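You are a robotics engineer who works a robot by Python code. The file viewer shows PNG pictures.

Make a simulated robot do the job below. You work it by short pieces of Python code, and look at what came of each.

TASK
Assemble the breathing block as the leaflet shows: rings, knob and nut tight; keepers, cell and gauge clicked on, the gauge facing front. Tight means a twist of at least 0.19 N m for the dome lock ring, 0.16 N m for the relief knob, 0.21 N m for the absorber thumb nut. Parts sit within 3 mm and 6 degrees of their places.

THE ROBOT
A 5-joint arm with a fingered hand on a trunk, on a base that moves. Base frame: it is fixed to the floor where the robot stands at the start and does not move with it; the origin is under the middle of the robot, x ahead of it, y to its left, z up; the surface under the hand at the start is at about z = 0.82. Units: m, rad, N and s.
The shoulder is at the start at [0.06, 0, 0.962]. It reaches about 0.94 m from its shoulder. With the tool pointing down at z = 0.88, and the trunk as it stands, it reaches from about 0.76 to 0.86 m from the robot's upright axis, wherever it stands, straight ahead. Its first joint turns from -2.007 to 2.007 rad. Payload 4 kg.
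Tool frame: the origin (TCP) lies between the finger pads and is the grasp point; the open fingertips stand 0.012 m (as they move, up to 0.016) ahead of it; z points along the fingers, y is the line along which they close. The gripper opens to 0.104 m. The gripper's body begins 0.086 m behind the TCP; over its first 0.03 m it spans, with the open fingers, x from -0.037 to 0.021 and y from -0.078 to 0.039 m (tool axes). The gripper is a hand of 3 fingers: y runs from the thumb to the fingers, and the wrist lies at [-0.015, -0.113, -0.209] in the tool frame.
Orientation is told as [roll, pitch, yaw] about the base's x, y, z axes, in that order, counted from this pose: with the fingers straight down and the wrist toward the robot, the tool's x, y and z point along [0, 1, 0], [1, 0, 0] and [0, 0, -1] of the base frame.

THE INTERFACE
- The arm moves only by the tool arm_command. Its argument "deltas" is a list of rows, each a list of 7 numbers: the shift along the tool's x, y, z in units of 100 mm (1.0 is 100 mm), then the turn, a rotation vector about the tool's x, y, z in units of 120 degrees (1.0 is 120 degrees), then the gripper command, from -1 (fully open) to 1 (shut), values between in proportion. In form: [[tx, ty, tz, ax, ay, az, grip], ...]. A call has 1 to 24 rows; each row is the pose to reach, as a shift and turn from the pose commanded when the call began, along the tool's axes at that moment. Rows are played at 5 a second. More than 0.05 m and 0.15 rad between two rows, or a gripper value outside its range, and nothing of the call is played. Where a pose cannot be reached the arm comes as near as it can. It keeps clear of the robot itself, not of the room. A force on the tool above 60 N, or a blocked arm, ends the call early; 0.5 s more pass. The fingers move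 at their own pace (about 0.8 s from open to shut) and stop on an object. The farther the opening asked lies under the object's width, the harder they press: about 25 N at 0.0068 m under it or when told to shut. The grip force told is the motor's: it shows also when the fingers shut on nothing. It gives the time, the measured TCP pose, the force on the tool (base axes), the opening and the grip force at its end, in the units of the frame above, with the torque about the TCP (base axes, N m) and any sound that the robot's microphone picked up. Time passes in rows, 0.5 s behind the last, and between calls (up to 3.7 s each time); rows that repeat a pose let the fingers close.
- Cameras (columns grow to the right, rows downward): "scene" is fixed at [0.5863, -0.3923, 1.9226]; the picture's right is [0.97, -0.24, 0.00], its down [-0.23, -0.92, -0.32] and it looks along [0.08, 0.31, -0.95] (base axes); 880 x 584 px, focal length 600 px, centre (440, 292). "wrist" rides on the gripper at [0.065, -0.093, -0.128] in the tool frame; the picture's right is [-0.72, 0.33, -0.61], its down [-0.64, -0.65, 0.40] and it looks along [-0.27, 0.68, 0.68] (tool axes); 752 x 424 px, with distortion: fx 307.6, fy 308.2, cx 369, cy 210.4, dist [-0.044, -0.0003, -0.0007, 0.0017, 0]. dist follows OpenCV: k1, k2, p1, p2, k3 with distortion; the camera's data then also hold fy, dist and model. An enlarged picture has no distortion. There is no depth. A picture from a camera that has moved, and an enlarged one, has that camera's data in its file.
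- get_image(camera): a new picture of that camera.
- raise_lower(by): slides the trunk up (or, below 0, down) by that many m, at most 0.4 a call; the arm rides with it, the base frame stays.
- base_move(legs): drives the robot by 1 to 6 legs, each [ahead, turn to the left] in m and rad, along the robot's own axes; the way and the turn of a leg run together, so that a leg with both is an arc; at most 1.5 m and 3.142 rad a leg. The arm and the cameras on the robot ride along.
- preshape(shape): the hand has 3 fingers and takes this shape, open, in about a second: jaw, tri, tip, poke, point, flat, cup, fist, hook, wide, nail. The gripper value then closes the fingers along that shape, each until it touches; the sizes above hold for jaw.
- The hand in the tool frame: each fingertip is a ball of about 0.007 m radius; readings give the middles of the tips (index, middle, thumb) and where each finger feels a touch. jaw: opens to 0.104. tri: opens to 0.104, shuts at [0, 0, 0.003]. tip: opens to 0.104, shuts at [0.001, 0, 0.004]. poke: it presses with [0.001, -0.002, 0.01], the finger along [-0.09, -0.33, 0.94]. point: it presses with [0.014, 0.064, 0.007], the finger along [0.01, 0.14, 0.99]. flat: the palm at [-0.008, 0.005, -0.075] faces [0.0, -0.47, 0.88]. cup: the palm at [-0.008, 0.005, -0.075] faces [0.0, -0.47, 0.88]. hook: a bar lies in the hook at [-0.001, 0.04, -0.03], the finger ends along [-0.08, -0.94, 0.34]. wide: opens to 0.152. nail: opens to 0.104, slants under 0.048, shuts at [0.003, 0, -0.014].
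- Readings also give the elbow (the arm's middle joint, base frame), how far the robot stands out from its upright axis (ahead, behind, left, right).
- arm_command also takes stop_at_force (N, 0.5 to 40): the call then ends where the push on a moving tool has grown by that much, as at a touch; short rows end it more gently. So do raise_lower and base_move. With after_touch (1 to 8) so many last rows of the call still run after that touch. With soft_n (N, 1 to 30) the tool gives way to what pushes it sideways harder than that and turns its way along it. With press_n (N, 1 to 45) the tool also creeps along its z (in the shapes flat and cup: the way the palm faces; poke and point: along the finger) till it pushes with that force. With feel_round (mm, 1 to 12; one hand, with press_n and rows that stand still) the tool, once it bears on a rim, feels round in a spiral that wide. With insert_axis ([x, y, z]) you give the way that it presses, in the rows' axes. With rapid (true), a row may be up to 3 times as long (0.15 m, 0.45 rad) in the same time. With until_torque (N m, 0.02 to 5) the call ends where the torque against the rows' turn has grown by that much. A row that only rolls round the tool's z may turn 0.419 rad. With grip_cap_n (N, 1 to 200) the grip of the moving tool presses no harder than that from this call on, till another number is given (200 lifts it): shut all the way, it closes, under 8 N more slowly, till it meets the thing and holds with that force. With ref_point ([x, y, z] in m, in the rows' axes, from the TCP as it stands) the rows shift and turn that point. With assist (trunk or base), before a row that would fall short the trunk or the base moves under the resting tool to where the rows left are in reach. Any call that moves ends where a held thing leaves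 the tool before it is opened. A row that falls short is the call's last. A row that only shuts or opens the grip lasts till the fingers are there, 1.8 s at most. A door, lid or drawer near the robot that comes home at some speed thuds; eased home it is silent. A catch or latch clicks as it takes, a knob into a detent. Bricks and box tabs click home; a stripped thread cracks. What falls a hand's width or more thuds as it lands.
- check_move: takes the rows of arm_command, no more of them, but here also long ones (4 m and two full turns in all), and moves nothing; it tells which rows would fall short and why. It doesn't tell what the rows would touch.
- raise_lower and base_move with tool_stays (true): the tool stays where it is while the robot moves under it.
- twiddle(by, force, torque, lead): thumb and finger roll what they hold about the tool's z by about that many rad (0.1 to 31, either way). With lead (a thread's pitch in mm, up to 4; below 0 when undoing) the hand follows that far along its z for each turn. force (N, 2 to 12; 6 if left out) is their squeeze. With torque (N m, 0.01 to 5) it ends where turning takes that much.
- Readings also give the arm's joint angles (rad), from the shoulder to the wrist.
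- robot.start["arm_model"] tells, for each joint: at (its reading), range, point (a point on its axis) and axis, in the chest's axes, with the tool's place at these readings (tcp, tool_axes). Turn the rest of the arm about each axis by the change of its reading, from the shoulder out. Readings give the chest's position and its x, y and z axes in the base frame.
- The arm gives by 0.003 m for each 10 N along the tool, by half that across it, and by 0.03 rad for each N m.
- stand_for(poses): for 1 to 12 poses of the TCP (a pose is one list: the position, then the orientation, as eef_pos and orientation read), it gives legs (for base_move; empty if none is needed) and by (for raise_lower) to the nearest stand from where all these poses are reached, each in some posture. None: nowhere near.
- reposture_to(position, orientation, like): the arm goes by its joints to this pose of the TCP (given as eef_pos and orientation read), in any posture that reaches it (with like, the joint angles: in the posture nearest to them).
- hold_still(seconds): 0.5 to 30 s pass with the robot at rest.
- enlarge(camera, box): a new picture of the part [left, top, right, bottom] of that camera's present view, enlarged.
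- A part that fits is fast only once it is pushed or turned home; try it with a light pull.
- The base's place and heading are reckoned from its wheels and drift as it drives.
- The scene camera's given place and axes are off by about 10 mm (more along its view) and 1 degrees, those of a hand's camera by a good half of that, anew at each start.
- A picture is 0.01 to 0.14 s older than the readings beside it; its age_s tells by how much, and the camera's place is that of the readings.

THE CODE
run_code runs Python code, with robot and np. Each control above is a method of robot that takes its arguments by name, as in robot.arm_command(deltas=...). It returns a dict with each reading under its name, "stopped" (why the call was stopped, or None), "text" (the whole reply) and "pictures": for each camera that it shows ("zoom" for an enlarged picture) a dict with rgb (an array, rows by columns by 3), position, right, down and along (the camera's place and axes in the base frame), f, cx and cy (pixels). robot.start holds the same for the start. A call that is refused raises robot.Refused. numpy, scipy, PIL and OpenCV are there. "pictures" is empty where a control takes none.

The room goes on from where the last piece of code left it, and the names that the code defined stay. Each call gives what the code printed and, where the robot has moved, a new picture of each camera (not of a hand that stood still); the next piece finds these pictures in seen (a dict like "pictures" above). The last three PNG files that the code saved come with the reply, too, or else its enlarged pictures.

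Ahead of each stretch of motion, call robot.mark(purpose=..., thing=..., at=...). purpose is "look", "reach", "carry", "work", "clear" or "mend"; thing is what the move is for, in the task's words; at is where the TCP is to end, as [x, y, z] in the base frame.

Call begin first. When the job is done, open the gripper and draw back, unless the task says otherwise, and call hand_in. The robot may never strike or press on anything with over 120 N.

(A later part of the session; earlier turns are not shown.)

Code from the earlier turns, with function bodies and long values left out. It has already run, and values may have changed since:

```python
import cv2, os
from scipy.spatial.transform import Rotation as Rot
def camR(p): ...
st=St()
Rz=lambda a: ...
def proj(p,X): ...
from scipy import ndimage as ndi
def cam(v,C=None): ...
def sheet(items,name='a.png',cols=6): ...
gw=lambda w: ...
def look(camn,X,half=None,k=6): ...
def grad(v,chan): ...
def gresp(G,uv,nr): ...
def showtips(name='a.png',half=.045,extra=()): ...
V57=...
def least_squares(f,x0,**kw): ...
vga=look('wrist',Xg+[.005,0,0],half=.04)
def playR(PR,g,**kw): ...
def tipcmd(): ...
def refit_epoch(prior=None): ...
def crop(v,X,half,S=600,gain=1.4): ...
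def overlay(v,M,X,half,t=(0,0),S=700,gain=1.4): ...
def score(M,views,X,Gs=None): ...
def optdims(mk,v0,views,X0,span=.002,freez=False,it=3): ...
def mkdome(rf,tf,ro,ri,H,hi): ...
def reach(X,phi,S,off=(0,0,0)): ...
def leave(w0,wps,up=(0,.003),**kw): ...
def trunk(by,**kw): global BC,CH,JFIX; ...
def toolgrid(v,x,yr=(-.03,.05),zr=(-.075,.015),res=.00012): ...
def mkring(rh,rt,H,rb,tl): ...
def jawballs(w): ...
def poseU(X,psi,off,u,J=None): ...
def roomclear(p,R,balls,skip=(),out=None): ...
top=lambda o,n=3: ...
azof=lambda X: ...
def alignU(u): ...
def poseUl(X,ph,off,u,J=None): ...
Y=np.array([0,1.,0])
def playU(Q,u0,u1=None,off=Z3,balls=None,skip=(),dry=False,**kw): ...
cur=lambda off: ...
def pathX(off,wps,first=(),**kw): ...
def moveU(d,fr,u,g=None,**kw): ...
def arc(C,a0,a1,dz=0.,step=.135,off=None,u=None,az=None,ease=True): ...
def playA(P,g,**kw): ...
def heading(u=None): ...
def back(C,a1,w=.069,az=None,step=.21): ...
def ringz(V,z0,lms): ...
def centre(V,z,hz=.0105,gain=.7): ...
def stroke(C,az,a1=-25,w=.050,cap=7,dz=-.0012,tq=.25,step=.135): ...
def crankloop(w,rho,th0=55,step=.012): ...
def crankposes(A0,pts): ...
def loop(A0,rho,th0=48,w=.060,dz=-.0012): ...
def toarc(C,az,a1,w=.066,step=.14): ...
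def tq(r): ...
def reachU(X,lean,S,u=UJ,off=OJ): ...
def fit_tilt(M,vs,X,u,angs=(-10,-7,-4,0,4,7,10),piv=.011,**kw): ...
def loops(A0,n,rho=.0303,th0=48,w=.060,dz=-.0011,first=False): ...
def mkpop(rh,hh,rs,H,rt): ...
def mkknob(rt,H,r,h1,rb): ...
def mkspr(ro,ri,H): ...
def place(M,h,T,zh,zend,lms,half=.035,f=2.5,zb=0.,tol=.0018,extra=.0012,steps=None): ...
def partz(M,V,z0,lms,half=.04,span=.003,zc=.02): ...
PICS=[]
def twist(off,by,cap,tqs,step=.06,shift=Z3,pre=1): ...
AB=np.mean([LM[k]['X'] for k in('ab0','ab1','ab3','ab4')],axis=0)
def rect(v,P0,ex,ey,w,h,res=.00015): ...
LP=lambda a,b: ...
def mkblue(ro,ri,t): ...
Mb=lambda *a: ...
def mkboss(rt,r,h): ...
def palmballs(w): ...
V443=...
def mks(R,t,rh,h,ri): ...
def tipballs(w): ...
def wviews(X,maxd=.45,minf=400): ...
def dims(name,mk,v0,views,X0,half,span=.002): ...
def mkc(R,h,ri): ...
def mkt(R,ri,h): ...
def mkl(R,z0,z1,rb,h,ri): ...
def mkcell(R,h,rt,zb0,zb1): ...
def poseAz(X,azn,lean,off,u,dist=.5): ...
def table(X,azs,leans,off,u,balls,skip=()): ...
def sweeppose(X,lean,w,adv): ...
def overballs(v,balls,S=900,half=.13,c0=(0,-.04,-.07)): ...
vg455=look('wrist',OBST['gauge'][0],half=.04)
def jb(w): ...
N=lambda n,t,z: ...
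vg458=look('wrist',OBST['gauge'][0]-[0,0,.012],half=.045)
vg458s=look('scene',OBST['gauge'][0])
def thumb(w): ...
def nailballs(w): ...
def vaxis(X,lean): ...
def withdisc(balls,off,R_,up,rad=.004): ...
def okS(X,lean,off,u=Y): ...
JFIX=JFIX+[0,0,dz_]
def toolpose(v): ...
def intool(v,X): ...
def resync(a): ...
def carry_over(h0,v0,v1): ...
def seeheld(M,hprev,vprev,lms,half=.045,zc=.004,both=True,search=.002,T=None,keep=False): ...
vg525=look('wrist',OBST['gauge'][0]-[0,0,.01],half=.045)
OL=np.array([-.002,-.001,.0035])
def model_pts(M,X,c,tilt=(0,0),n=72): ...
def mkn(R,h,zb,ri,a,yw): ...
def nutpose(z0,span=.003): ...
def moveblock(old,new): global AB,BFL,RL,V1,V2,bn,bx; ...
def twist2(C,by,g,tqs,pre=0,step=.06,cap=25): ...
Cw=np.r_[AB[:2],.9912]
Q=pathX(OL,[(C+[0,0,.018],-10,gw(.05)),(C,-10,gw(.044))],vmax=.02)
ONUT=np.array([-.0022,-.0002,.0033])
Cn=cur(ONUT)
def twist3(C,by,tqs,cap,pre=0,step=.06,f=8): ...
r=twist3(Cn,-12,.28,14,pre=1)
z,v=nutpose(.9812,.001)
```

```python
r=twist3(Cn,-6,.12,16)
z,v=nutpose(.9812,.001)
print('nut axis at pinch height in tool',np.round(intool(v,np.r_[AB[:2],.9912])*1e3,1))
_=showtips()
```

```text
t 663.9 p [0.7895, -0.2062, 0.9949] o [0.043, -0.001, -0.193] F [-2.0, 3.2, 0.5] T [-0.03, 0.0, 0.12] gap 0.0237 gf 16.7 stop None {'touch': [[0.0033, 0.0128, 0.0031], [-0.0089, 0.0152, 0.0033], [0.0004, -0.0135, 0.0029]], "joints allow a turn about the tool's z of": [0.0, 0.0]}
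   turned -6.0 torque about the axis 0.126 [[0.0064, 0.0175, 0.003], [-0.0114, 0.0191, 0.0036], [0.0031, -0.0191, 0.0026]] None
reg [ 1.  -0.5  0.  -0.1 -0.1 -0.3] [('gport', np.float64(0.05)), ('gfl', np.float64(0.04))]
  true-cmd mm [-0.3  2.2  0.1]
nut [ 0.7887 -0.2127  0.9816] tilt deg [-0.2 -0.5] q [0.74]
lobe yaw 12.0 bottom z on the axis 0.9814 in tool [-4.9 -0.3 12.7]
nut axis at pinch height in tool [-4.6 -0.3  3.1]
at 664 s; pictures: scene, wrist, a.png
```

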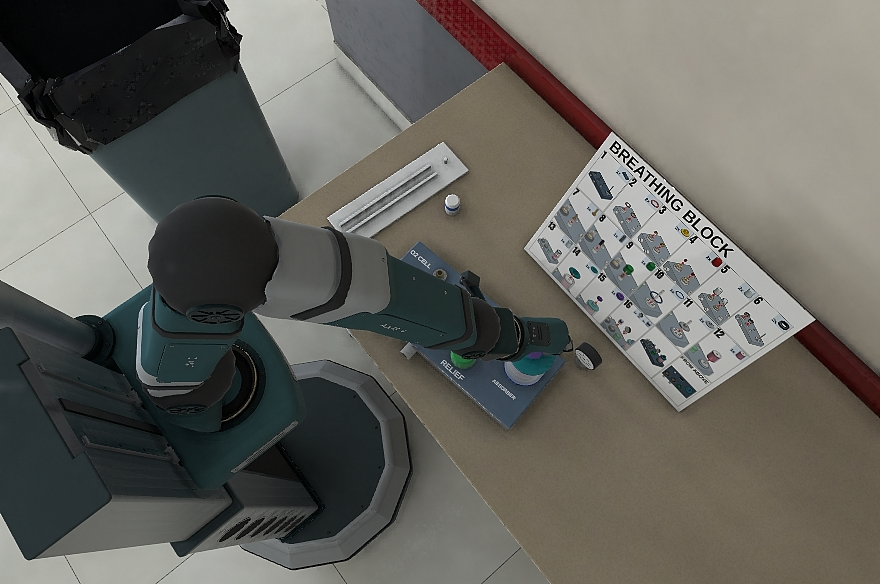

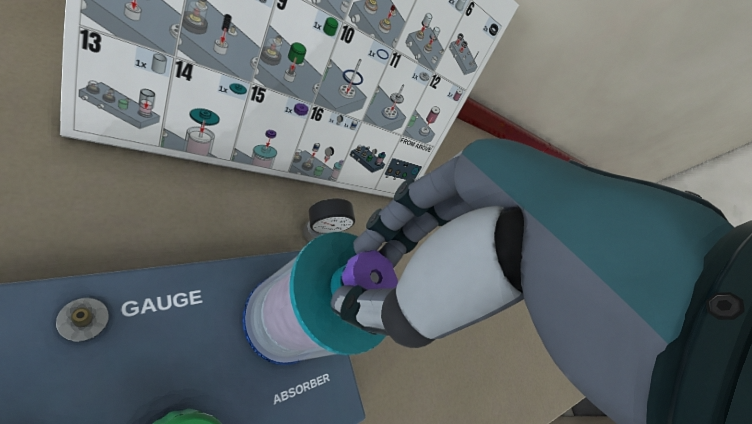

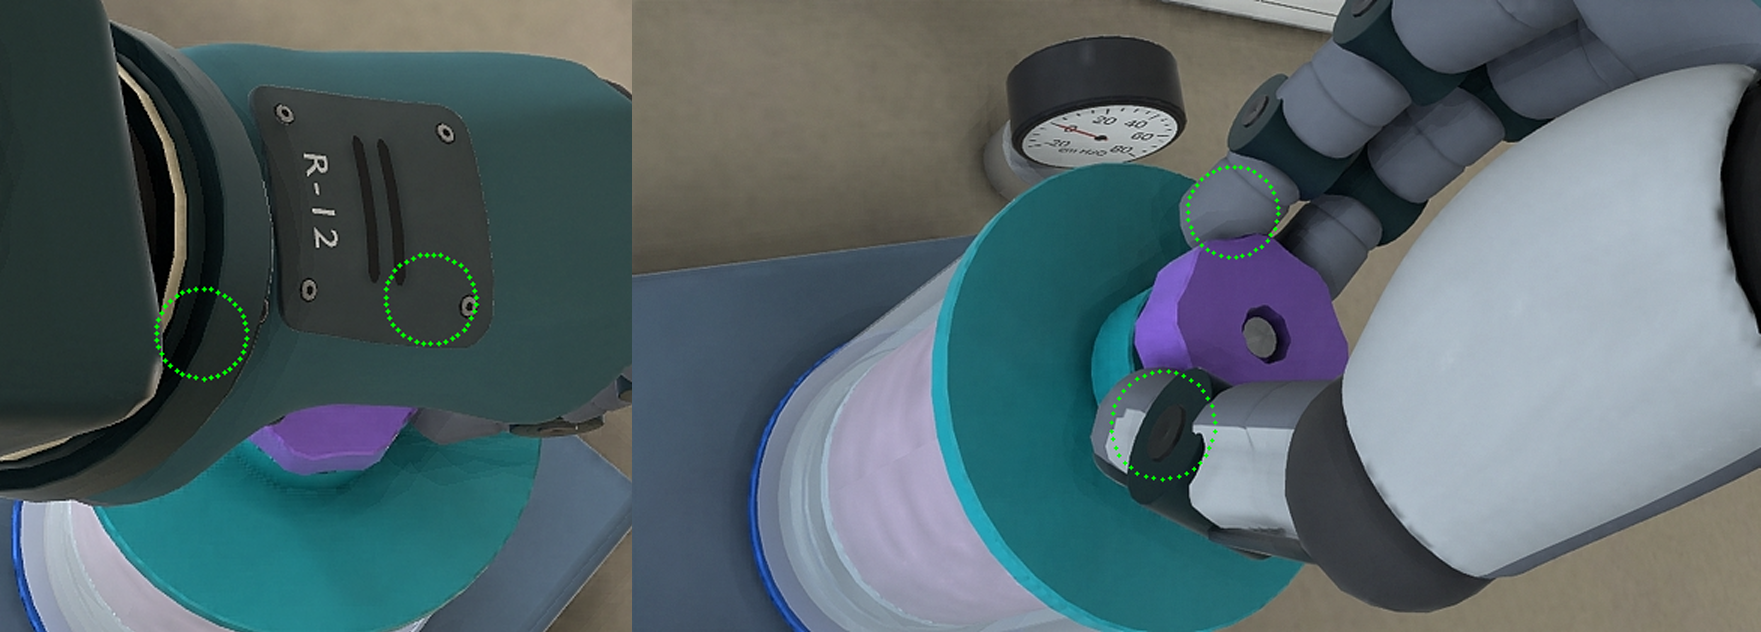

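```python
robot.mark(purpose='mend',thing='absorber thumb nut',at=list(map(float,Cw)))
ONUT=np.array([-.003,-.0002,.003])
az=np.arctan2(*(Cn-JFIX)[1::-1]); a0=heading(Y)-np.degrees(az); a1=7-np.degrees(az)
Cn2=Cn+[0,-.0007,-.0002]
P=[(st.p.copy(),st.R.copy(),st.phi)]+arc(Cn2,a0,a1,az=az,step=.12,off=ONUT,u=Y)
r=playA(P,gw(.042)); print(r['fingertips'],r.get('touch'))
z,v=nutpose(.9812,.001)
print('nut axis at pinch height in tool',np.round(intool(v,np.r_[AB[:2],.9912])*1e3,1))
_=showtips()
```

```text
t 666.4 p [0.7893, -0.2088, 0.9943] o [-0.176, 0.001, 0.116] F [0.0, 0.7, -0.7] T [-0.01, -0.03, 0.03] gap 0.0423 gf 0.0 stop None {"joints allow a turn about the tool's z of": [0.0, 0.0]}
[[0.0057, 0.029, 0.0037], [-0.0122, 0.0286, 0.003], [-0.0006, -0.0295, 0.0031]] None
reg [ 1.1  0.   0.1  0.  -0.4 -0.4] [('gport', np.float64(0.02)), ('gfl', np.float64(0.03))]
  true-cmd mm [ 0.4 -0.7  0.7]
nut [ 0.7885 -0.213   0.9834] tilt deg [-1.8 -0. ] q [0.4]
lobe yaw 43.5 bottom z on the axis 0.9833 in tool [-0.3 -0.7 11.9]
nut axis at pinch height in tool [-1.6 -0.6  4.2]
at 666 s; pictures: scene, wrist, a.png
```

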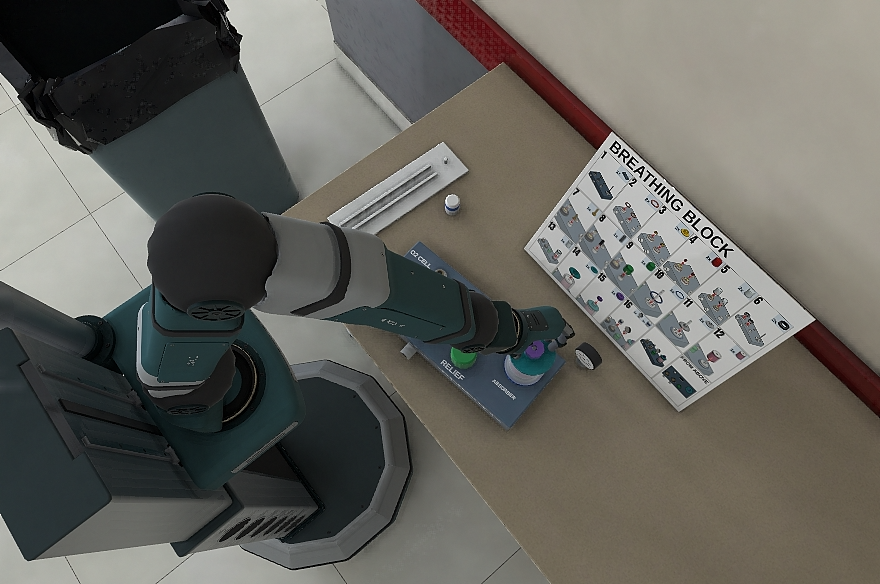

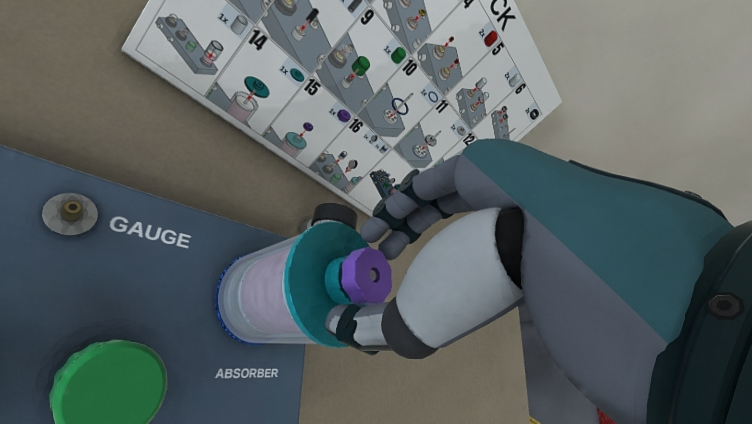

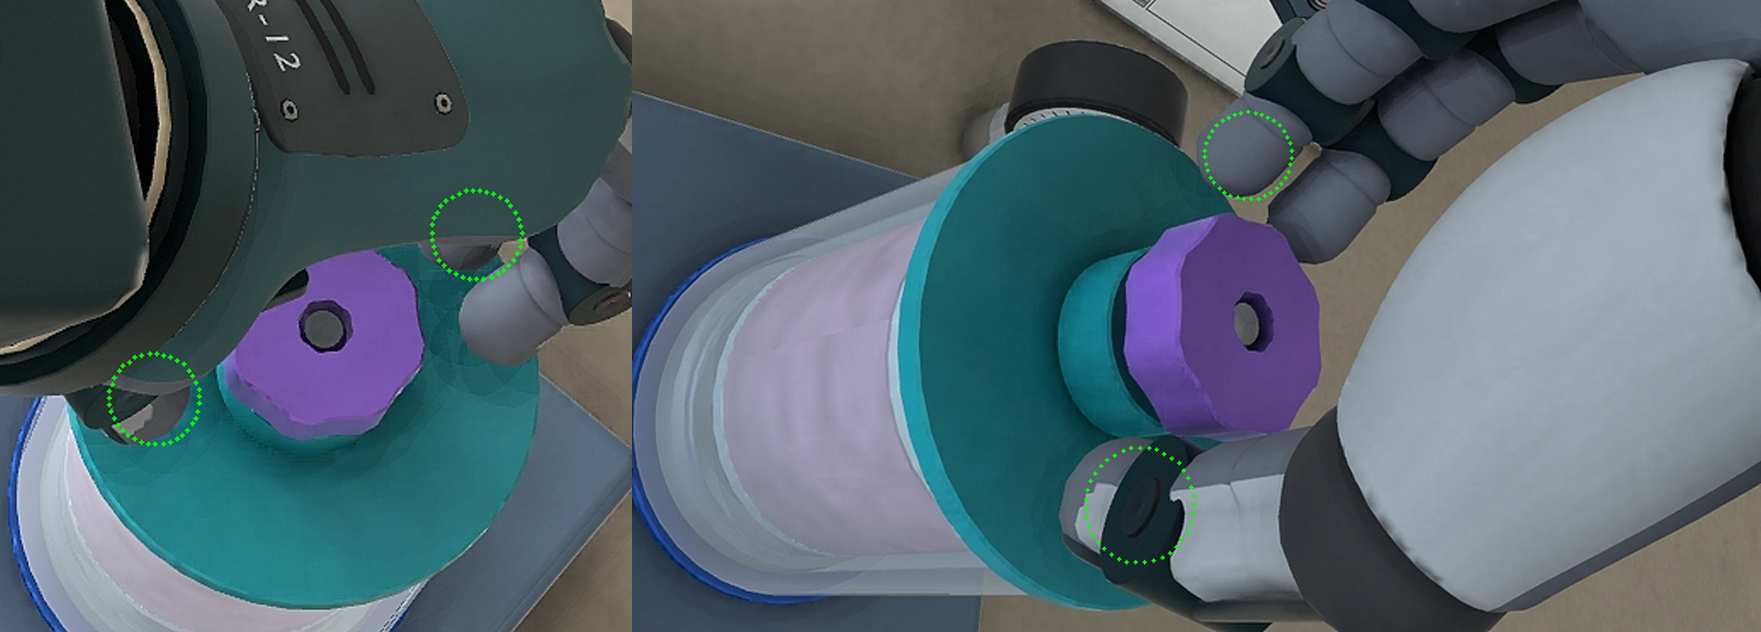

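```python
robot.mark(purpose='work',thing='absorber thumb nut',at=list(map(float,Cw)))
r=playR([(st.p,st.R)],1.,grip_cap_n=21)
print(r['fingertips'],r.get('touch'))
z,v=nutpose(.9812,.001)
print('nut axis at pinch height in tool',np.round(intool(v,np.r_[AB[:2],.9912])*1e3,1))
_=showtips()
```

```text
t 667.7 p [0.7892, -0.2089, 0.9942] o [-0.176, 0.001, 0.116] F [-1.3, 0.8, -0.3] T [-0.03, -0.04, 0.02] gap 0.024 gf 20.3 stop None {'mean force': [0.39, 0.11, 0.29], 'touch': [[0.004, 0.0142, 0.0032], [-0.008, 0.0149, 0.0039], [-0.0007, -0.0151, 0.0029]], "joints allow a turn about the tool's z of": [0.0, 0.0]}
[[0.0056, 0.0193, 0.0042], [-0.0114, 0.0188, 0.0035], [0.0004, -0.0196, 0.0035]] [[0.004, 0.0142, 0.0032], [-0.008, 0.0149, 0.0039], [-0.0007, -0.0151, 0.0029]]
reg [ 1.2  0.1  0.1  0.1 -0.4 -0.4] [('gport', np.float64(0.01)), ('gfl', np.float64(0.02))]
  true-cmd mm [ 0.4 -0.7  0.6]
nut [ 0.7889 -0.2127  0.9827] tilt deg [ 0.  -0.3] q [0.8]
lobe yaw 13.5 bottom z on the axis 0.9828 in tool [-0.1 -0.4 12.3]
nut axis at pinch height in tool [-1.7 -0.7  4. ]
at 668 s; pictures: scene, wrist, a.png
```

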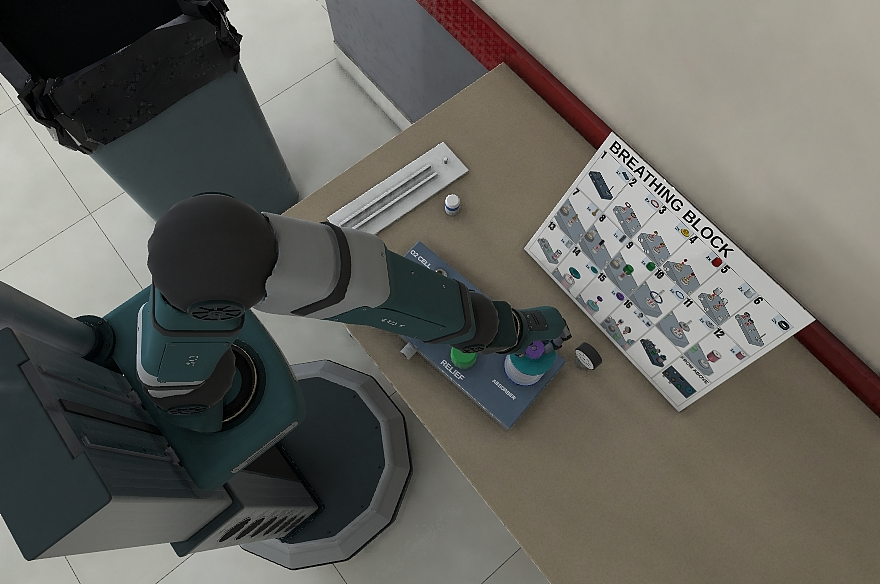

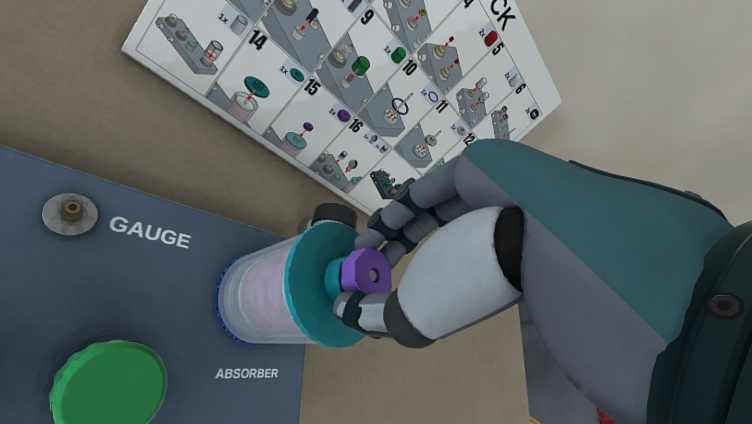

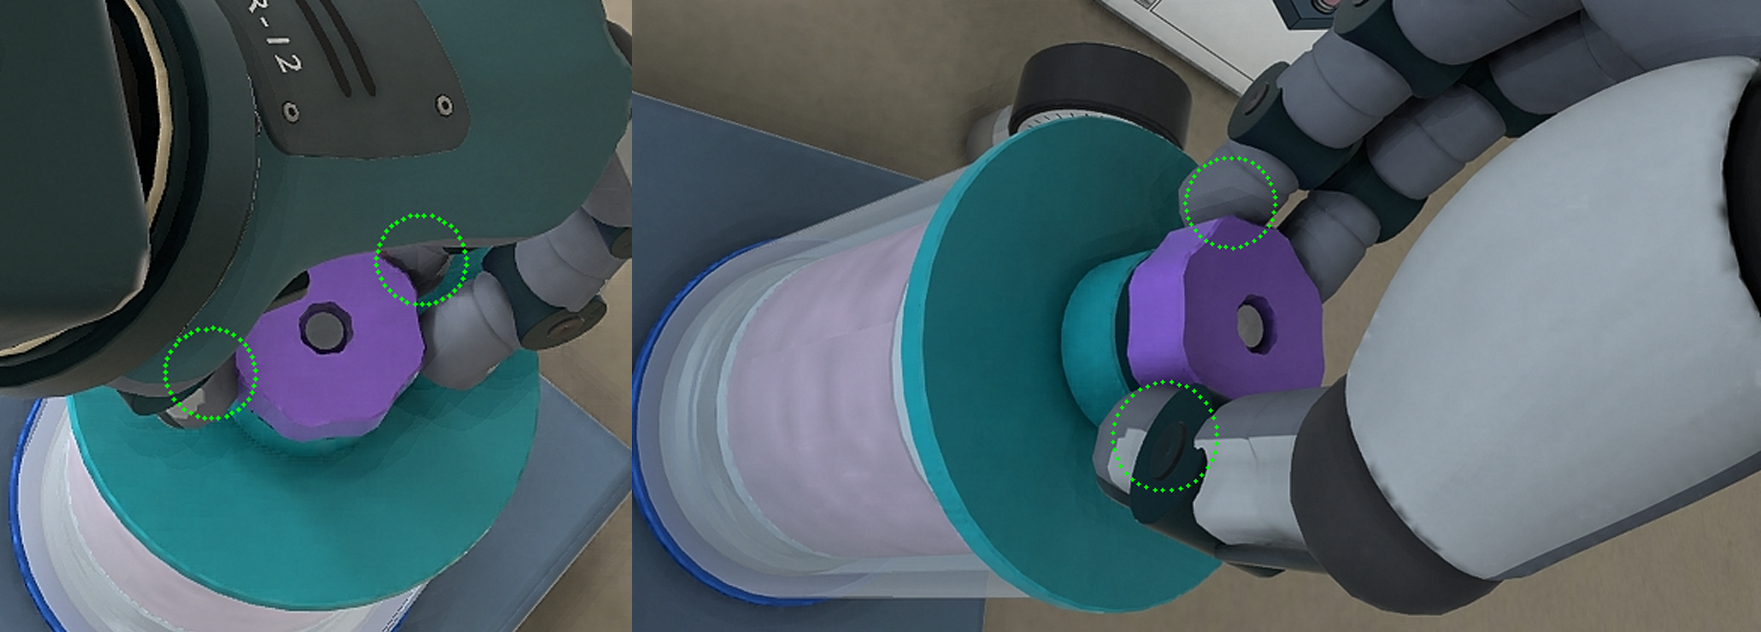

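```python
Cn=cur(ONUT)
r=twist3(Cn,-15,.28,21)
z,v=nutpose(.9815,.0015)
print('nut axis at pinch height in tool',np.round(intool(v,np.r_[AB[:2],.9912])*1e3,1))
_=showtips()
```

```text
t 669.9 p [0.7904, -0.2066, 0.993] o [0.006, 0.0, -0.138] F [-2.1, 3.2, 0.8] T [0.02, -0.03, 0.3] gap 0.0208 gf 21.0 stop None {'touch': [[0.004, 0.0134, 0.0041], [-0.0099, 0.0142, 0.0035], [-0.0035, -0.0162, 0.0031]], "joints allow a turn about the tool's z of": [0.0, 0.0]}
   turned -15.0 torque about the axis 0.308 [[0.0062, 0.0154, 0.0041], [-0.0122, 0.0192, 0.0032], [-0.0043, -0.0195, 0.0029]] None
reg [ 0.7 -0.5  0.  -0.1  0.  -0.2] [('gport', np.float64(0.06)), ('gfl', np.float64(0.06))]
  true-cmd mm [ 0.3  1.5 -1.2]
nut [ 0.789  -0.2125  0.9812] tilt deg [-0.1 -0.7] q [0.79]
lobe yaw 13.5 bottom z on the axis 0.9811 in tool [-3.6 -0.2 12.2]
nut axis at pinch height in tool [-4.  -0.5  2.2]
at 670 s; pictures: scene, wrist, a.png
```

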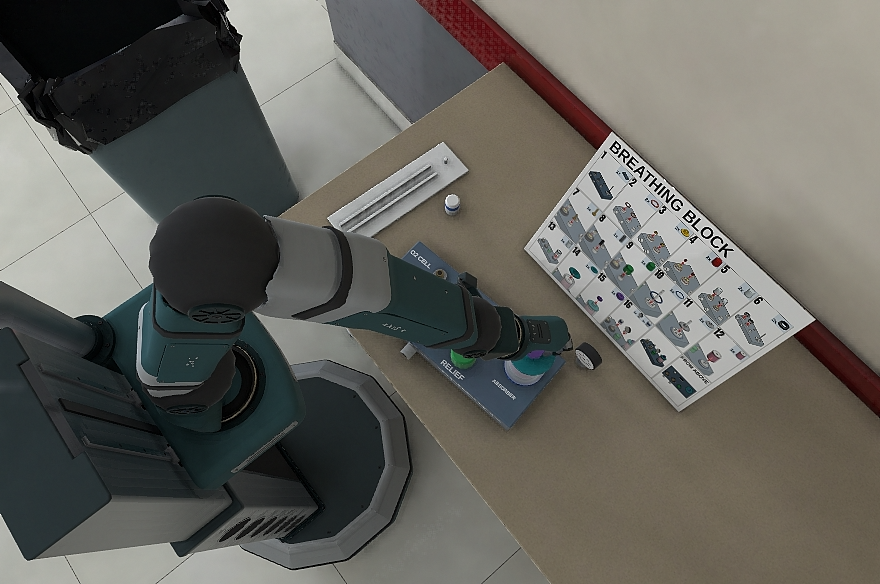

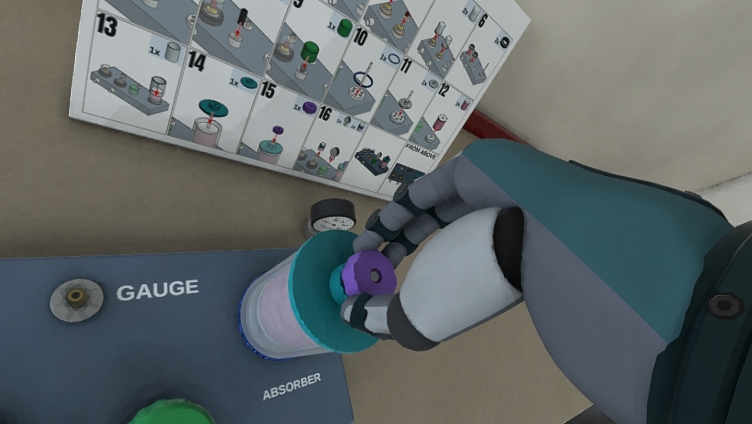

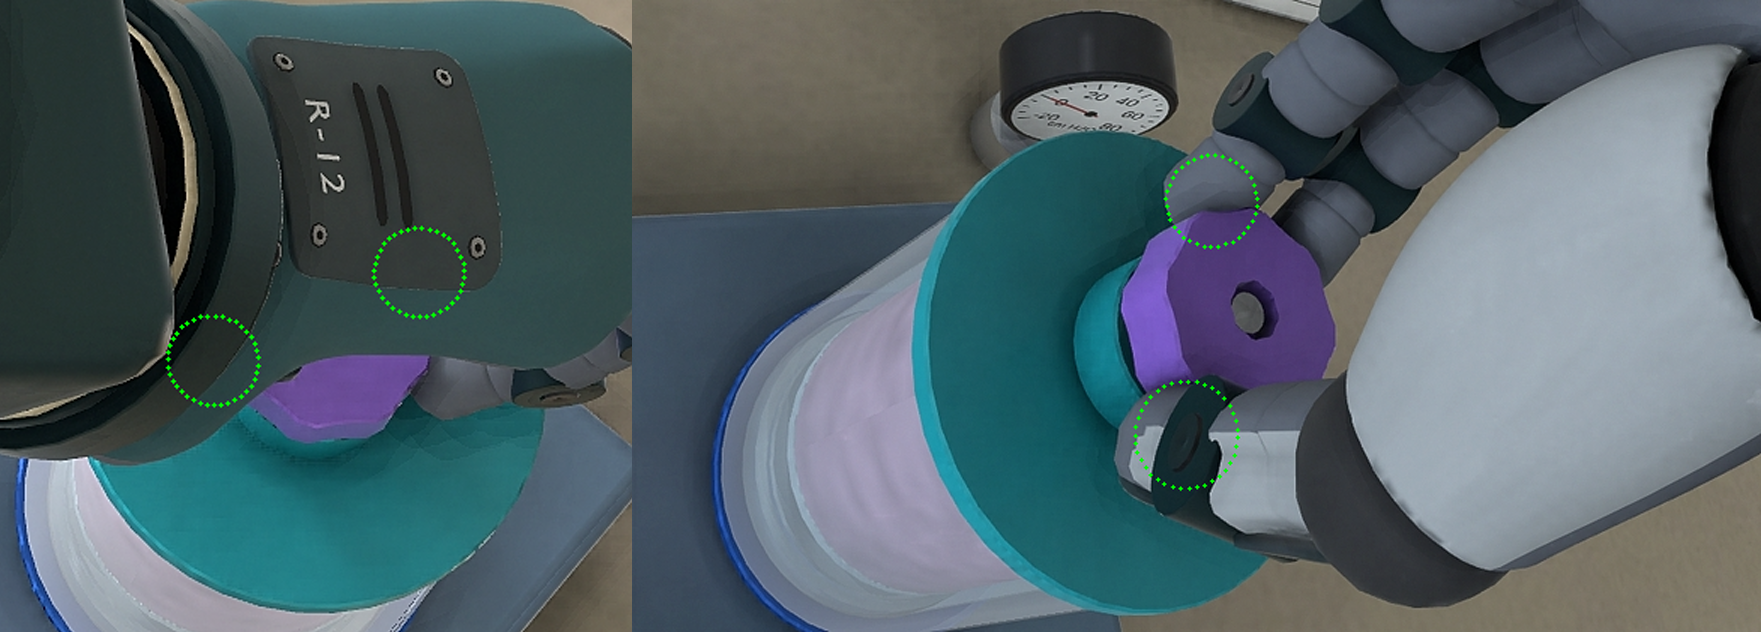

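```python
G0=np.array([.9096,-.2231,.855])
vgs=look('scene',G0); vgw=look('wrist',G0,half=.045); vcs=look('scene',np.array([.757,.149,.84]))
def cr(v,X,half=.045,sz=480):
    c=cam(v); u=proj(c,X)[0]; s=half*c['f']/((np.array(X)-c['position'])@c['along']); k=sz/2/s
    return cv2.warpAffine(np.asarray(v['rgb']).astype(np.uint8),np.array([[k,0,sz/2-k*u[0]],[0,k,sz/2-k*u[1]]]),(sz,sz),flags=cv2.INTER_CUBIC)
GV=dict(s443=V443['gauge'],vg455=vg455,vg458=vg458,vg458s=vg458s,vg525=vg525,vga=vga,vgs=vgs,vgw=vgw)
it=[]
for k,v in GV.items():
    try: print(k,v['cam'],v['t'],np.round(cam(v)['position'],3)); it.append((k,cr(v,G0)))
    except Exception as e: print(k,e)
sheet(it,cols=4)
print(type(V57), V57.keys() if isinstance(V57,dict) else None)
```

```text
s443 scene 443.4 [ 0.581 -0.404  1.925]
vg455 wrist 455.4 [ 0.638 -0.136  0.984]
vg458 wrist 458.1 [ 0.756 -0.085  0.945]
vg458s scene 458.1 [ 0.581 -0.404  1.925]
vg525 wrist 525.0 [ 0.793 -0.249  1.052]
vga wrist 59.6 [ 0.852 -0.204  0.972]
vgs scene 669.9 [ 0.581 -0.404  1.925]
vgw wrist 669.9 [ 0.708 -0.128  1.125]
<class 'dict'> dict_keys(['sieve', 'gauge', 'tube', 'rod'])
at 670 s; pictures: a.png
```

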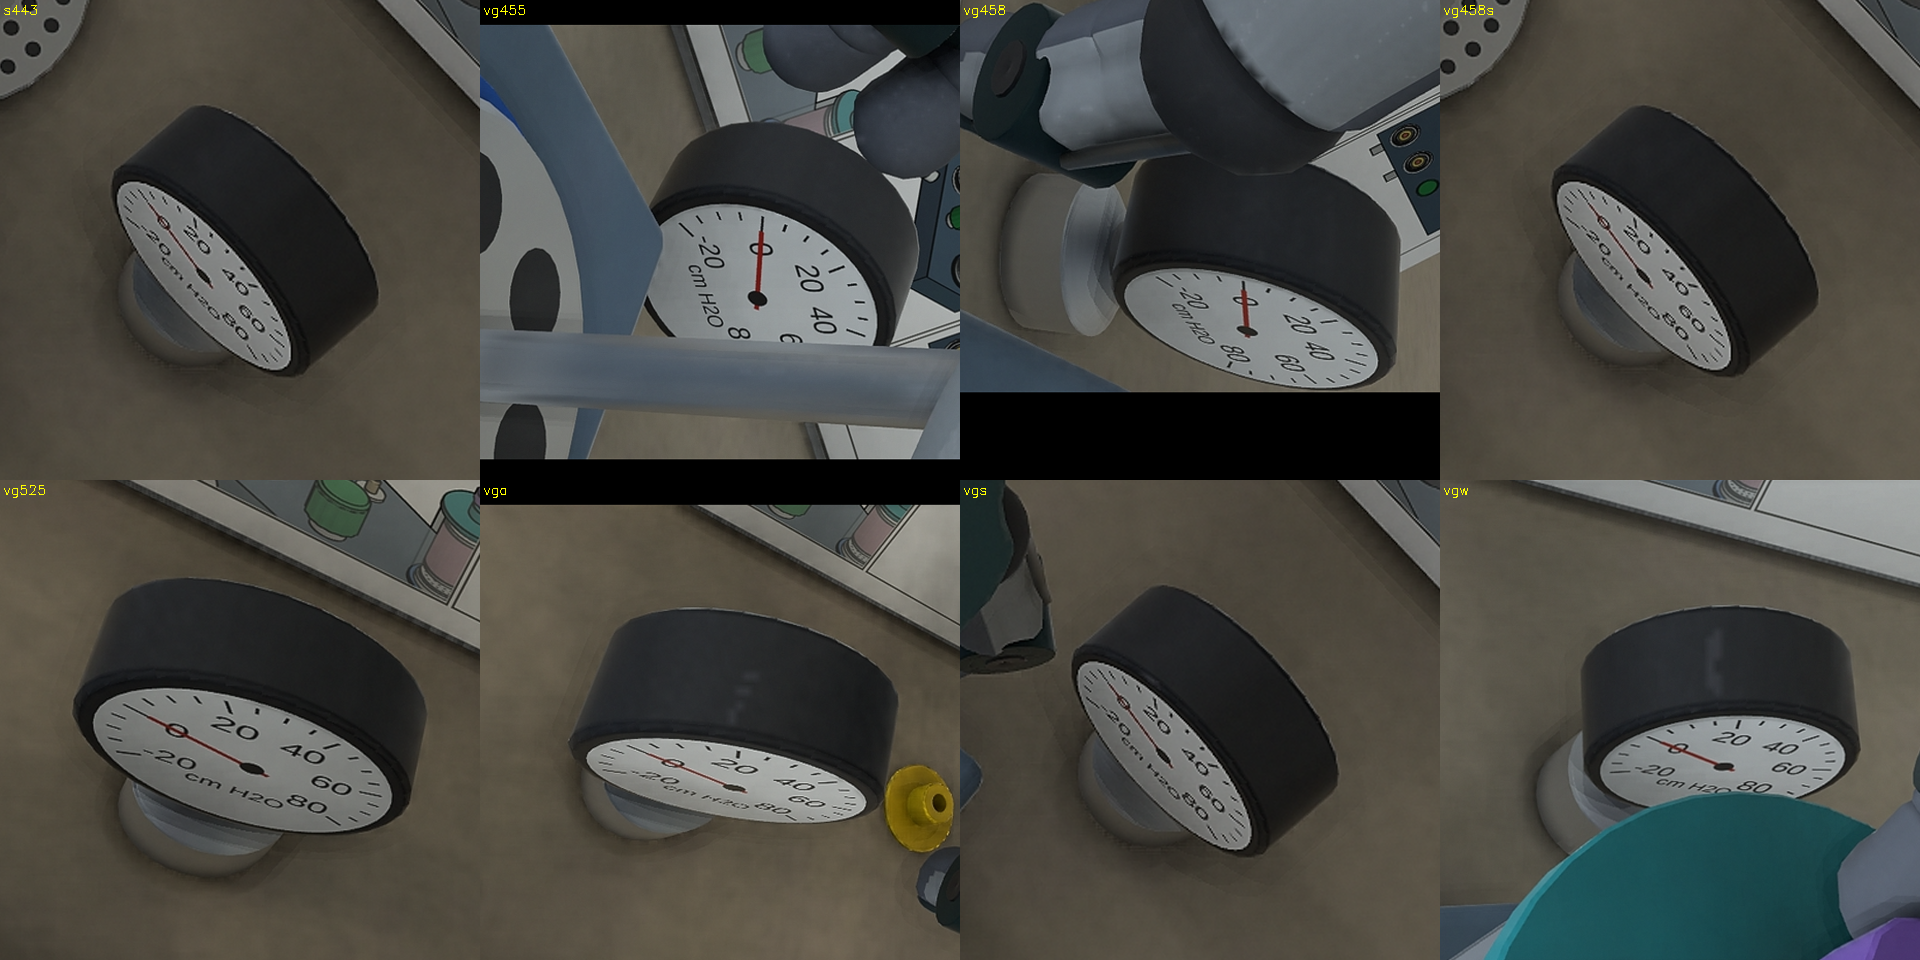

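```python
def dialpts(v,X):
    """outline of the white dial in a view"""
    c=cam(v); m=proj(c,X)[0]; g=np.asarray(v['rgb']).astype(np.float32).mean(2); g=ndi.gaussian_filter(g,.8)
    s=.04*c['f']/((np.array(X)-c['position'])@c['along']); yy,xx=np.mgrid[:g.shape[0],:g.shape[1]]
    near=np.hypot(xx-m[0],yy-m[1])<s*.25; w=np.percentile(g[near],70)
    lab,n=ndi.label(g>w*.62); k=np.bincount(lab[near&(lab>0)]).argmax(); mk=(lab==k).astype(np.uint8)
    cs,_=cv2.findContours(mk,cv2.RETR_EXTERNAL,cv2.CHAIN_APPROX_NONE); p=max(cs,key=len)[:,0].astype(float); return p[::max(1,len(p)//150)]
def backp(c,uv,P0,n):
    d=np.c_[(uv[:,0]-c['cx'])/c['f'],(uv[:,1]-c['cy'])/c['f'],np.ones(len(uv))]@camR(c).T; s=((P0-c['position'])@n)/(d@n); return c['position']+d*s[:,None]
Gd=np.array([.900,-.2275,.866])
DP={k:dialpts(v,Gd) for k,v in GV.items()}
def fitdial(keys,x0):
    def f(x):
        n=np.array([np.cos(x[3]),np.sin(x[3]),0]); out=[]
        for i,k in enumerate(keys):
            c=cam(GV[k]); P=backp(c,DP[k],x[:3],n); d=P-x[:3]; q=x[:3]+d/np.linalg.norm(d,axis=1,keepdims=True)*x[4]
            u=proj(c,q); T=np.cross(n,q-x[:3]); e=proj(c,q+1e-3*T)-u; e/=np.linalg.norm(e,axis=1,keepdims=True)
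            sc=np.linalg.norm(x[:3]-c['position'])/c['f']; o=x[5+2*i:7+2*i]
            out+= [(((DP[k]-u)*sc-o)*np.c_[e[:,1],-e[:,0]]).sum(1)/.00015,o/(.0003 if GV[k]['cam']=='scene' else .001)*3]
        return np.concatenate(out)
    o=least_squares(f,np.r_[x0,np.zeros(2*len(keys))],loss='cauchy',x_scale=[1e-3]*3+[.02,1e-3]+[1e-3]*2*len(keys)); return o.x
for keys in(['s443'],['vgs'],['vg525'],['vga'],['vg458'],['vgw'],['s443','vgs','vg525','vga','vg458','vgw']):
    x=fitdial(keys,np.r_[Gd,np.radians(204),.0225]); print(keys,np.round(x[:3],4),round(np.degrees(x[3]),1),round(x[4],4),np.round(x[5:]*1e3,1))
xd=x
```

```text
['s443'] [ 0.5813 -0.4038  1.9251] 204.1 0.0 [ 0. -0.]
['vgs'] [ 0.5813 -0.4038  1.9251] 204.1 0.0 [ 0. -0.]
['vg525'] [ 0.7935 -0.2486  1.0517] 203.9 0.0 [ 0. -0.]
['vga'] [ 0.8519 -0.2037  0.9718] 204.0 0.0 [ 0. -0.]
['vg458'] [ 0.7556 -0.0851  0.9454] 204.1 0.0 [ 0. -0.]
['vgw'] [ 0.7083 -0.1278  1.1254] 206.4 -0.0 [-0. -0.]
['s443', 'vgs', 'vg525', 'vga', 'vg458', 'vgw'] [ 0.8965 -0.2299  0.8658] 204.1 0.0216 [ 0.8 -0.7  0.8 -0.7  1.9  0.6  0.8 -0.1  0.8 -1.1  0.8 -1.2]
at 670 s; pictures: none, as the robot has not moved
```

```python
gy=np.radians(204.1); gf_=np.array([np.cos(gy),np.sin(gy),0]); gl_=np.cross([0,0,1],gf_)
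GD=dict(Rd=.0216,hc=.046,df=.0112,Rb=.025,db=.0105,rs=.015,rs2=.0145,hs=.014,Rc=.025)
def gpts(X,R,c,D=GD,parts='dbcsh'):
    """edge points and tangents of the gauge; frame: x = the way the dial faces, z up, origin under the socket"""
    e=R.T@(c['position']-X); P=[];T=[];I=[]; a=np.linspace(0,2*np.pi,90,endpoint=False); cs_,sn=np.cos(a),np.sin(a); z=0*a
    def add(p,t,m,i): P.append(p[m]); T.append(t[m]); I.extend([i]*int(m.sum()))
    if 'd' in parts and e[0]>D['df']+.01: add(np.c_[z+D['df'],D['Rd']*cs_,D['hc']+D['Rd']*sn],np.c_[z,-sn,cs_],z==0,'d')
    ec=e-[0,0,D['hc']]; face=(cs_*ec[1]+sn*ec[2])>D['Rc']*1.3
    if 'b' in parts: add(np.c_[z-D['db'],D['Rb']*cs_,D['hc']+D['Rb']*sn],np.c_[z,-sn,cs_],face,'b')
    if 'c' in parts:
        b=np.arctan2(ec[2],ec[1]); w=np.arccos(D['Rc']/np.hypot(ec[1],ec[2])); xs=np.linspace(-.008,.007,10)
        for s in(b-w,b+w): add(np.c_[xs,0*xs+D['Rc']*np.cos(s),0*xs+D['hc']+D['Rc']*np.sin(s)],np.c_[0*xs+1,0*xs,0*xs],xs==xs,'c')
    for k,r_,h in(('s',D['rs'],0),('h',D['rs2'],D['hs'])):
        if k in parts:
            p=np.c_[r_*cs_,r_*sn,z+h]; m=(cs_*e[0]+sn*e[1])>r_*1.5
            for x_ in(.012,0,-.011):
                s=(x_-p[:,0])/(e[0]-p[:,0]); q=p+s[:,None]*(e-p); m&=~((s>0)&(np.hypot(q[:,1],q[:,2]-D['hc'])<.0265))
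            add(p,np.c_[-sn,cs_,z],m,k)
    return np.vstack(P)@R.T+X,np.vstack(T)@R.T,np.array(I)
def gover(v,X,R,D=GD,S=480,half=.045):
    c=cam(v); Xc=X+R[:,2]*.036; m=proj(c,Xc)[0]; k=S/2/(half*c['f']/((Xc-c['position'])@c['along'])); im=crop(v,Xc,half,S,1.6)
    for a in (proj(c,gpts(X,R,c,D)[0])-m)*k+S/2: cv2.circle(im,(int(round(a[0])),int(round(a[1]))),1,(255,0,255),-1)
    return im
XG=np.array([.8965,-.2299,.82])-gf_*.0112; RG=Rz(gy); print(XG)
sheet([(k,gover(v,XG,RG)) for k,v in GV.items()],cols=4)
```

```text
[ 0.9067 -0.2253  0.82  ]
at 670 s; pictures: a.png
```

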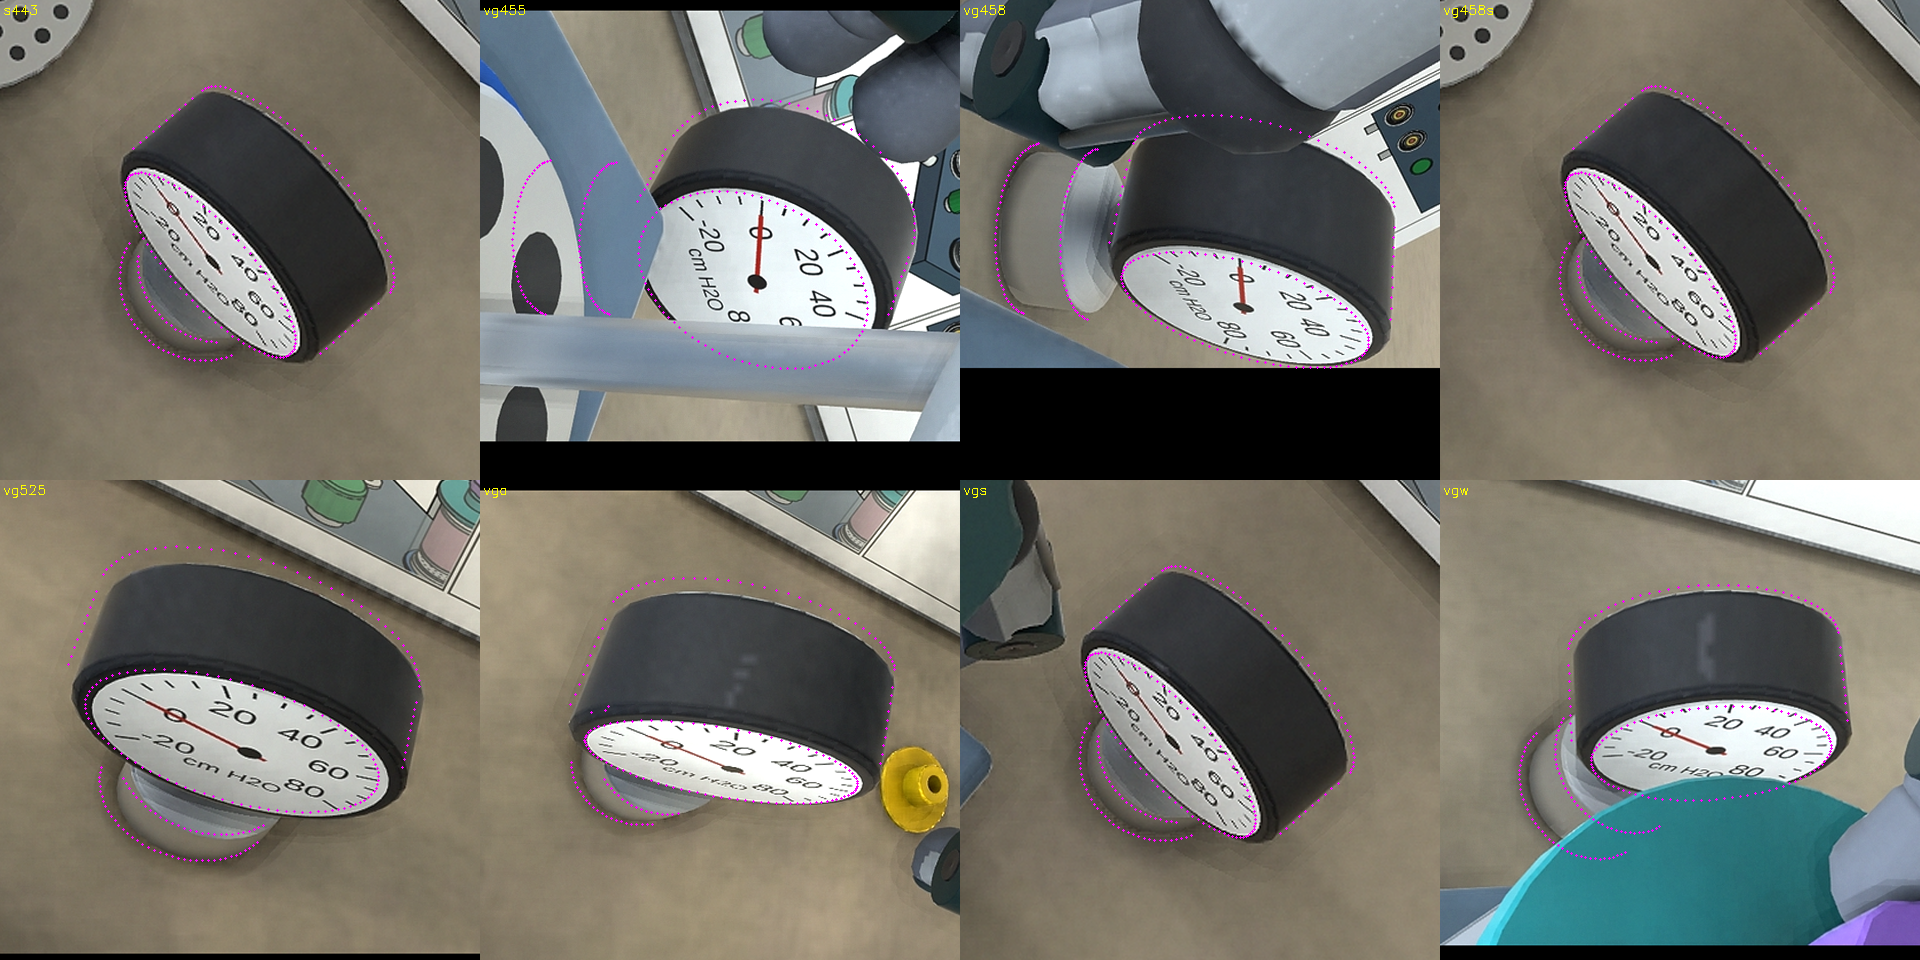

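```python
def gedges(v,X,R,D,b,parts='dbcsh',o=np.zeros(2)):
    c=cam(v); W,T,I=gpts(X,R,c,D,parts); uv=proj(c,W); d=proj(c,W+1e-4*T)-uv; d/=np.linalg.norm(d,axis=1,keepdims=True); nr=np.c_[d[:,1],-d[:,0]]
    pxs=((X+R[:,2]*.03-c['position'])@c['along'])/c['f']; uv=uv+o/pxs; bb=max(2,b/pxs); d=np.arange(-bb,bb+.01,.25); R_=gresp(grad(v,None),uv[None]+d[:,None,None]*nr[None],nr); i=R_.argmax(0); m=R_.max(0)
    H,Wd=v['rgb'].shape[:2]; ok=(i>0)&(i<len(d)-1)&(m>.8)&(uv[:,0]>bb)&(uv[:,0]<Wd-bb)&(uv[:,1]>bb)&(uv[:,1]<H-bb)
    return c,((W-X)@R)[ok],(uv+d[i,None]*nr)[ok],nr[ok],pxs,I[ok],len(W)
def redim(P,I,D0,D):
    P=P.copy()
    for k,rk,xk,sg in(('d','Rd','df',1),('b','Rb','db',-1),('c','Rc',None,0)):
        m=I==k; P[m,1]*=D[rk]/D0[rk]; P[m,2]=D['hc']+(P[m,2]-D0['hc'])*D[rk]/D0[rk]
        if xk: P[m,0]=sg*D[xk]
    for k,rk in(('s','rs'),('h','rs2')):
        m=I==k; P[m,:2]*=D[rk]/D0[rk]
        if k=='h': P[m,2]=D['hs']
    return P
keys=['vgs','s443','vg525','vga','vg458','vgw']; names=list(GD); O=np.zeros((len(keys),2)); D=dict(GD); X=XG.copy(); yaw=gy
for b in(.003,.002,.0012,.0008,.0005):
    E=[gedges(GV[k],X,Rz(yaw),D,b,o=O[i]) for i,k in enumerate(keys)]; D0=dict(D)
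    def f(x):
        Dn=dict(zip(names,x[3:3+len(names)])); Xn=np.r_[x[:2],.82]; o=x[3+len(names):].reshape(-1,2); out=[]
        for i,(c,P,Ed,nr,pxs,I,n) in enumerate(E):
            e=(((proj(c,redim(P,I,D0,Dn)@Rz(x[2]).T+Xn)-Ed)*pxs+o[i])*nr).sum(1)/.00015; out+=[np.sign(e)*np.sqrt(np.log1p(e*e)),o[i]/(.0002 if i<2 else .0007)]
        return np.concatenate(out+[(x[3:3+len(names)]-[GD[k] for k in names])/.003])
    x=least_squares(f,np.r_[X[:2],yaw,[D[k] for k in names],O.ravel()],x_scale=[1e-3,1e-3,.02]+[1e-3]*(len(names)+O.size)).x
    X=np.r_[x[:2],.82]; yaw=x[2]; D=dict(zip(names,x[3:3+len(names)])); O=x[3+len(names):].reshape(-1,2)
print(X,np.degrees(yaw),{k:round(v*1e3,1) for k,v in D.items()},np.round(O*1e3,1))
GD.update(D); XG=X; gy=yaw; RG=Rz(gy)
def fitg(views,X,R,bands=(.002,.001,.0006,.0004),lab='gauge',prior=(.004,.08),parts='dbcsh',show=True):
    views=[v for v in views if v is not None]; X0,R0_=X.copy(),R.copy(); x=np.zeros(6); piv=np.array([0,0,.04])
    def pose(x): Rn=Rot.from_rotvec(x[3:]).as_matrix()@R0_; return X0+R0_@piv+x[:3]-Rn@piv,Rn
    for b in bands:
        E=[gedges(v,*pose(x),GD,b,parts) for v in views]
        def f(x):
            Xn,Rn=pose(x); out=[]
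            for c,P,Ed,nr,pxs,I,n in E:
                e=((proj(c,P@Rn.T+Xn)-Ed)*nr).sum(1)*pxs/.00015; out.append(np.sign(e)*np.sqrt(np.log1p(e*e)))
            return np.concatenate(out+[x[:3]/prior[0],x[3:]/prior[1]])
        o=least_squares(f,x,x_scale=[1e-3]*3+[.03]*3); x=o.x
    X,R=pose(x); i=0; q=[]
    for e in E: q.append(round(float((np.abs(o.fun[i:i+len(e[1])])<1.27).sum()/e[6]),2)); i+=len(e[1])
    if show:
        for v,q_ in zip(views,q): PICS.append((f"{lab} {v['cam'][0]} q{q_}",gover(v,X,R,GD,S=600)))
    print(lab,np.round(X,4),'faces',round(np.degrees(np.arctan2(R[1,0],R[0,0]))%360,1),'axis lean deg',np.round(np.degrees(R[:2,2]),1),'q',q); return X,R
PICS.clear()
for k in keys: fitg([GV[k]],XG,RG,lab=k,prior=(.001,.03))
sheet(PICS,cols=3)
```

```text
[ 0.9069 -0.2258  0.82  ] 204.12905835939182 {'Rd': np.float64(21.9), 'hc': np.float64(45.8), 'df': np.float64(10.7), 'Rb': np.float64(24.5), 'db': np.float64(8.9), 'rs': np.float64(13.2), 'rs2': np.float64(13.7), 'hs': np.float64(12.8), 'Rc': np.float64(24.7)} [[-0.  -0.7]
 [-0.  -0.8]
 [ 0.9  0.8]
 [ 0.1  0.4]
 [ 0.3 -0.6]
 [ 0.3 -0.8]]
vgs [ 0.9069 -0.2249  0.8205] faces 204.1 axis lean deg [ 0.1 -0.3] q [0.87]
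s443 [ 0.9069 -0.2249  0.8204] faces 204.1 axis lean deg [ 0.2 -0.3] q [0.92]
vg525 [ 0.9065 -0.2269  0.8207] faces 204.1 axis lean deg [-0.2  0. ] q [0.96]
vga [ 0.9067 -0.2263  0.8199] faces 204.2 axis lean deg [0.1 0.3] q [0.93]
vg458 [ 0.907  -0.2249  0.8205] faces 204.1 axis lean deg [ 0.1 -0.3] q [0.76]
vgw [ 0.9075 -0.2259  0.8208] faces 204.0 axis lean deg [-0.3  0.4] q [0.71]
at 670 s; pictures: a.png
```

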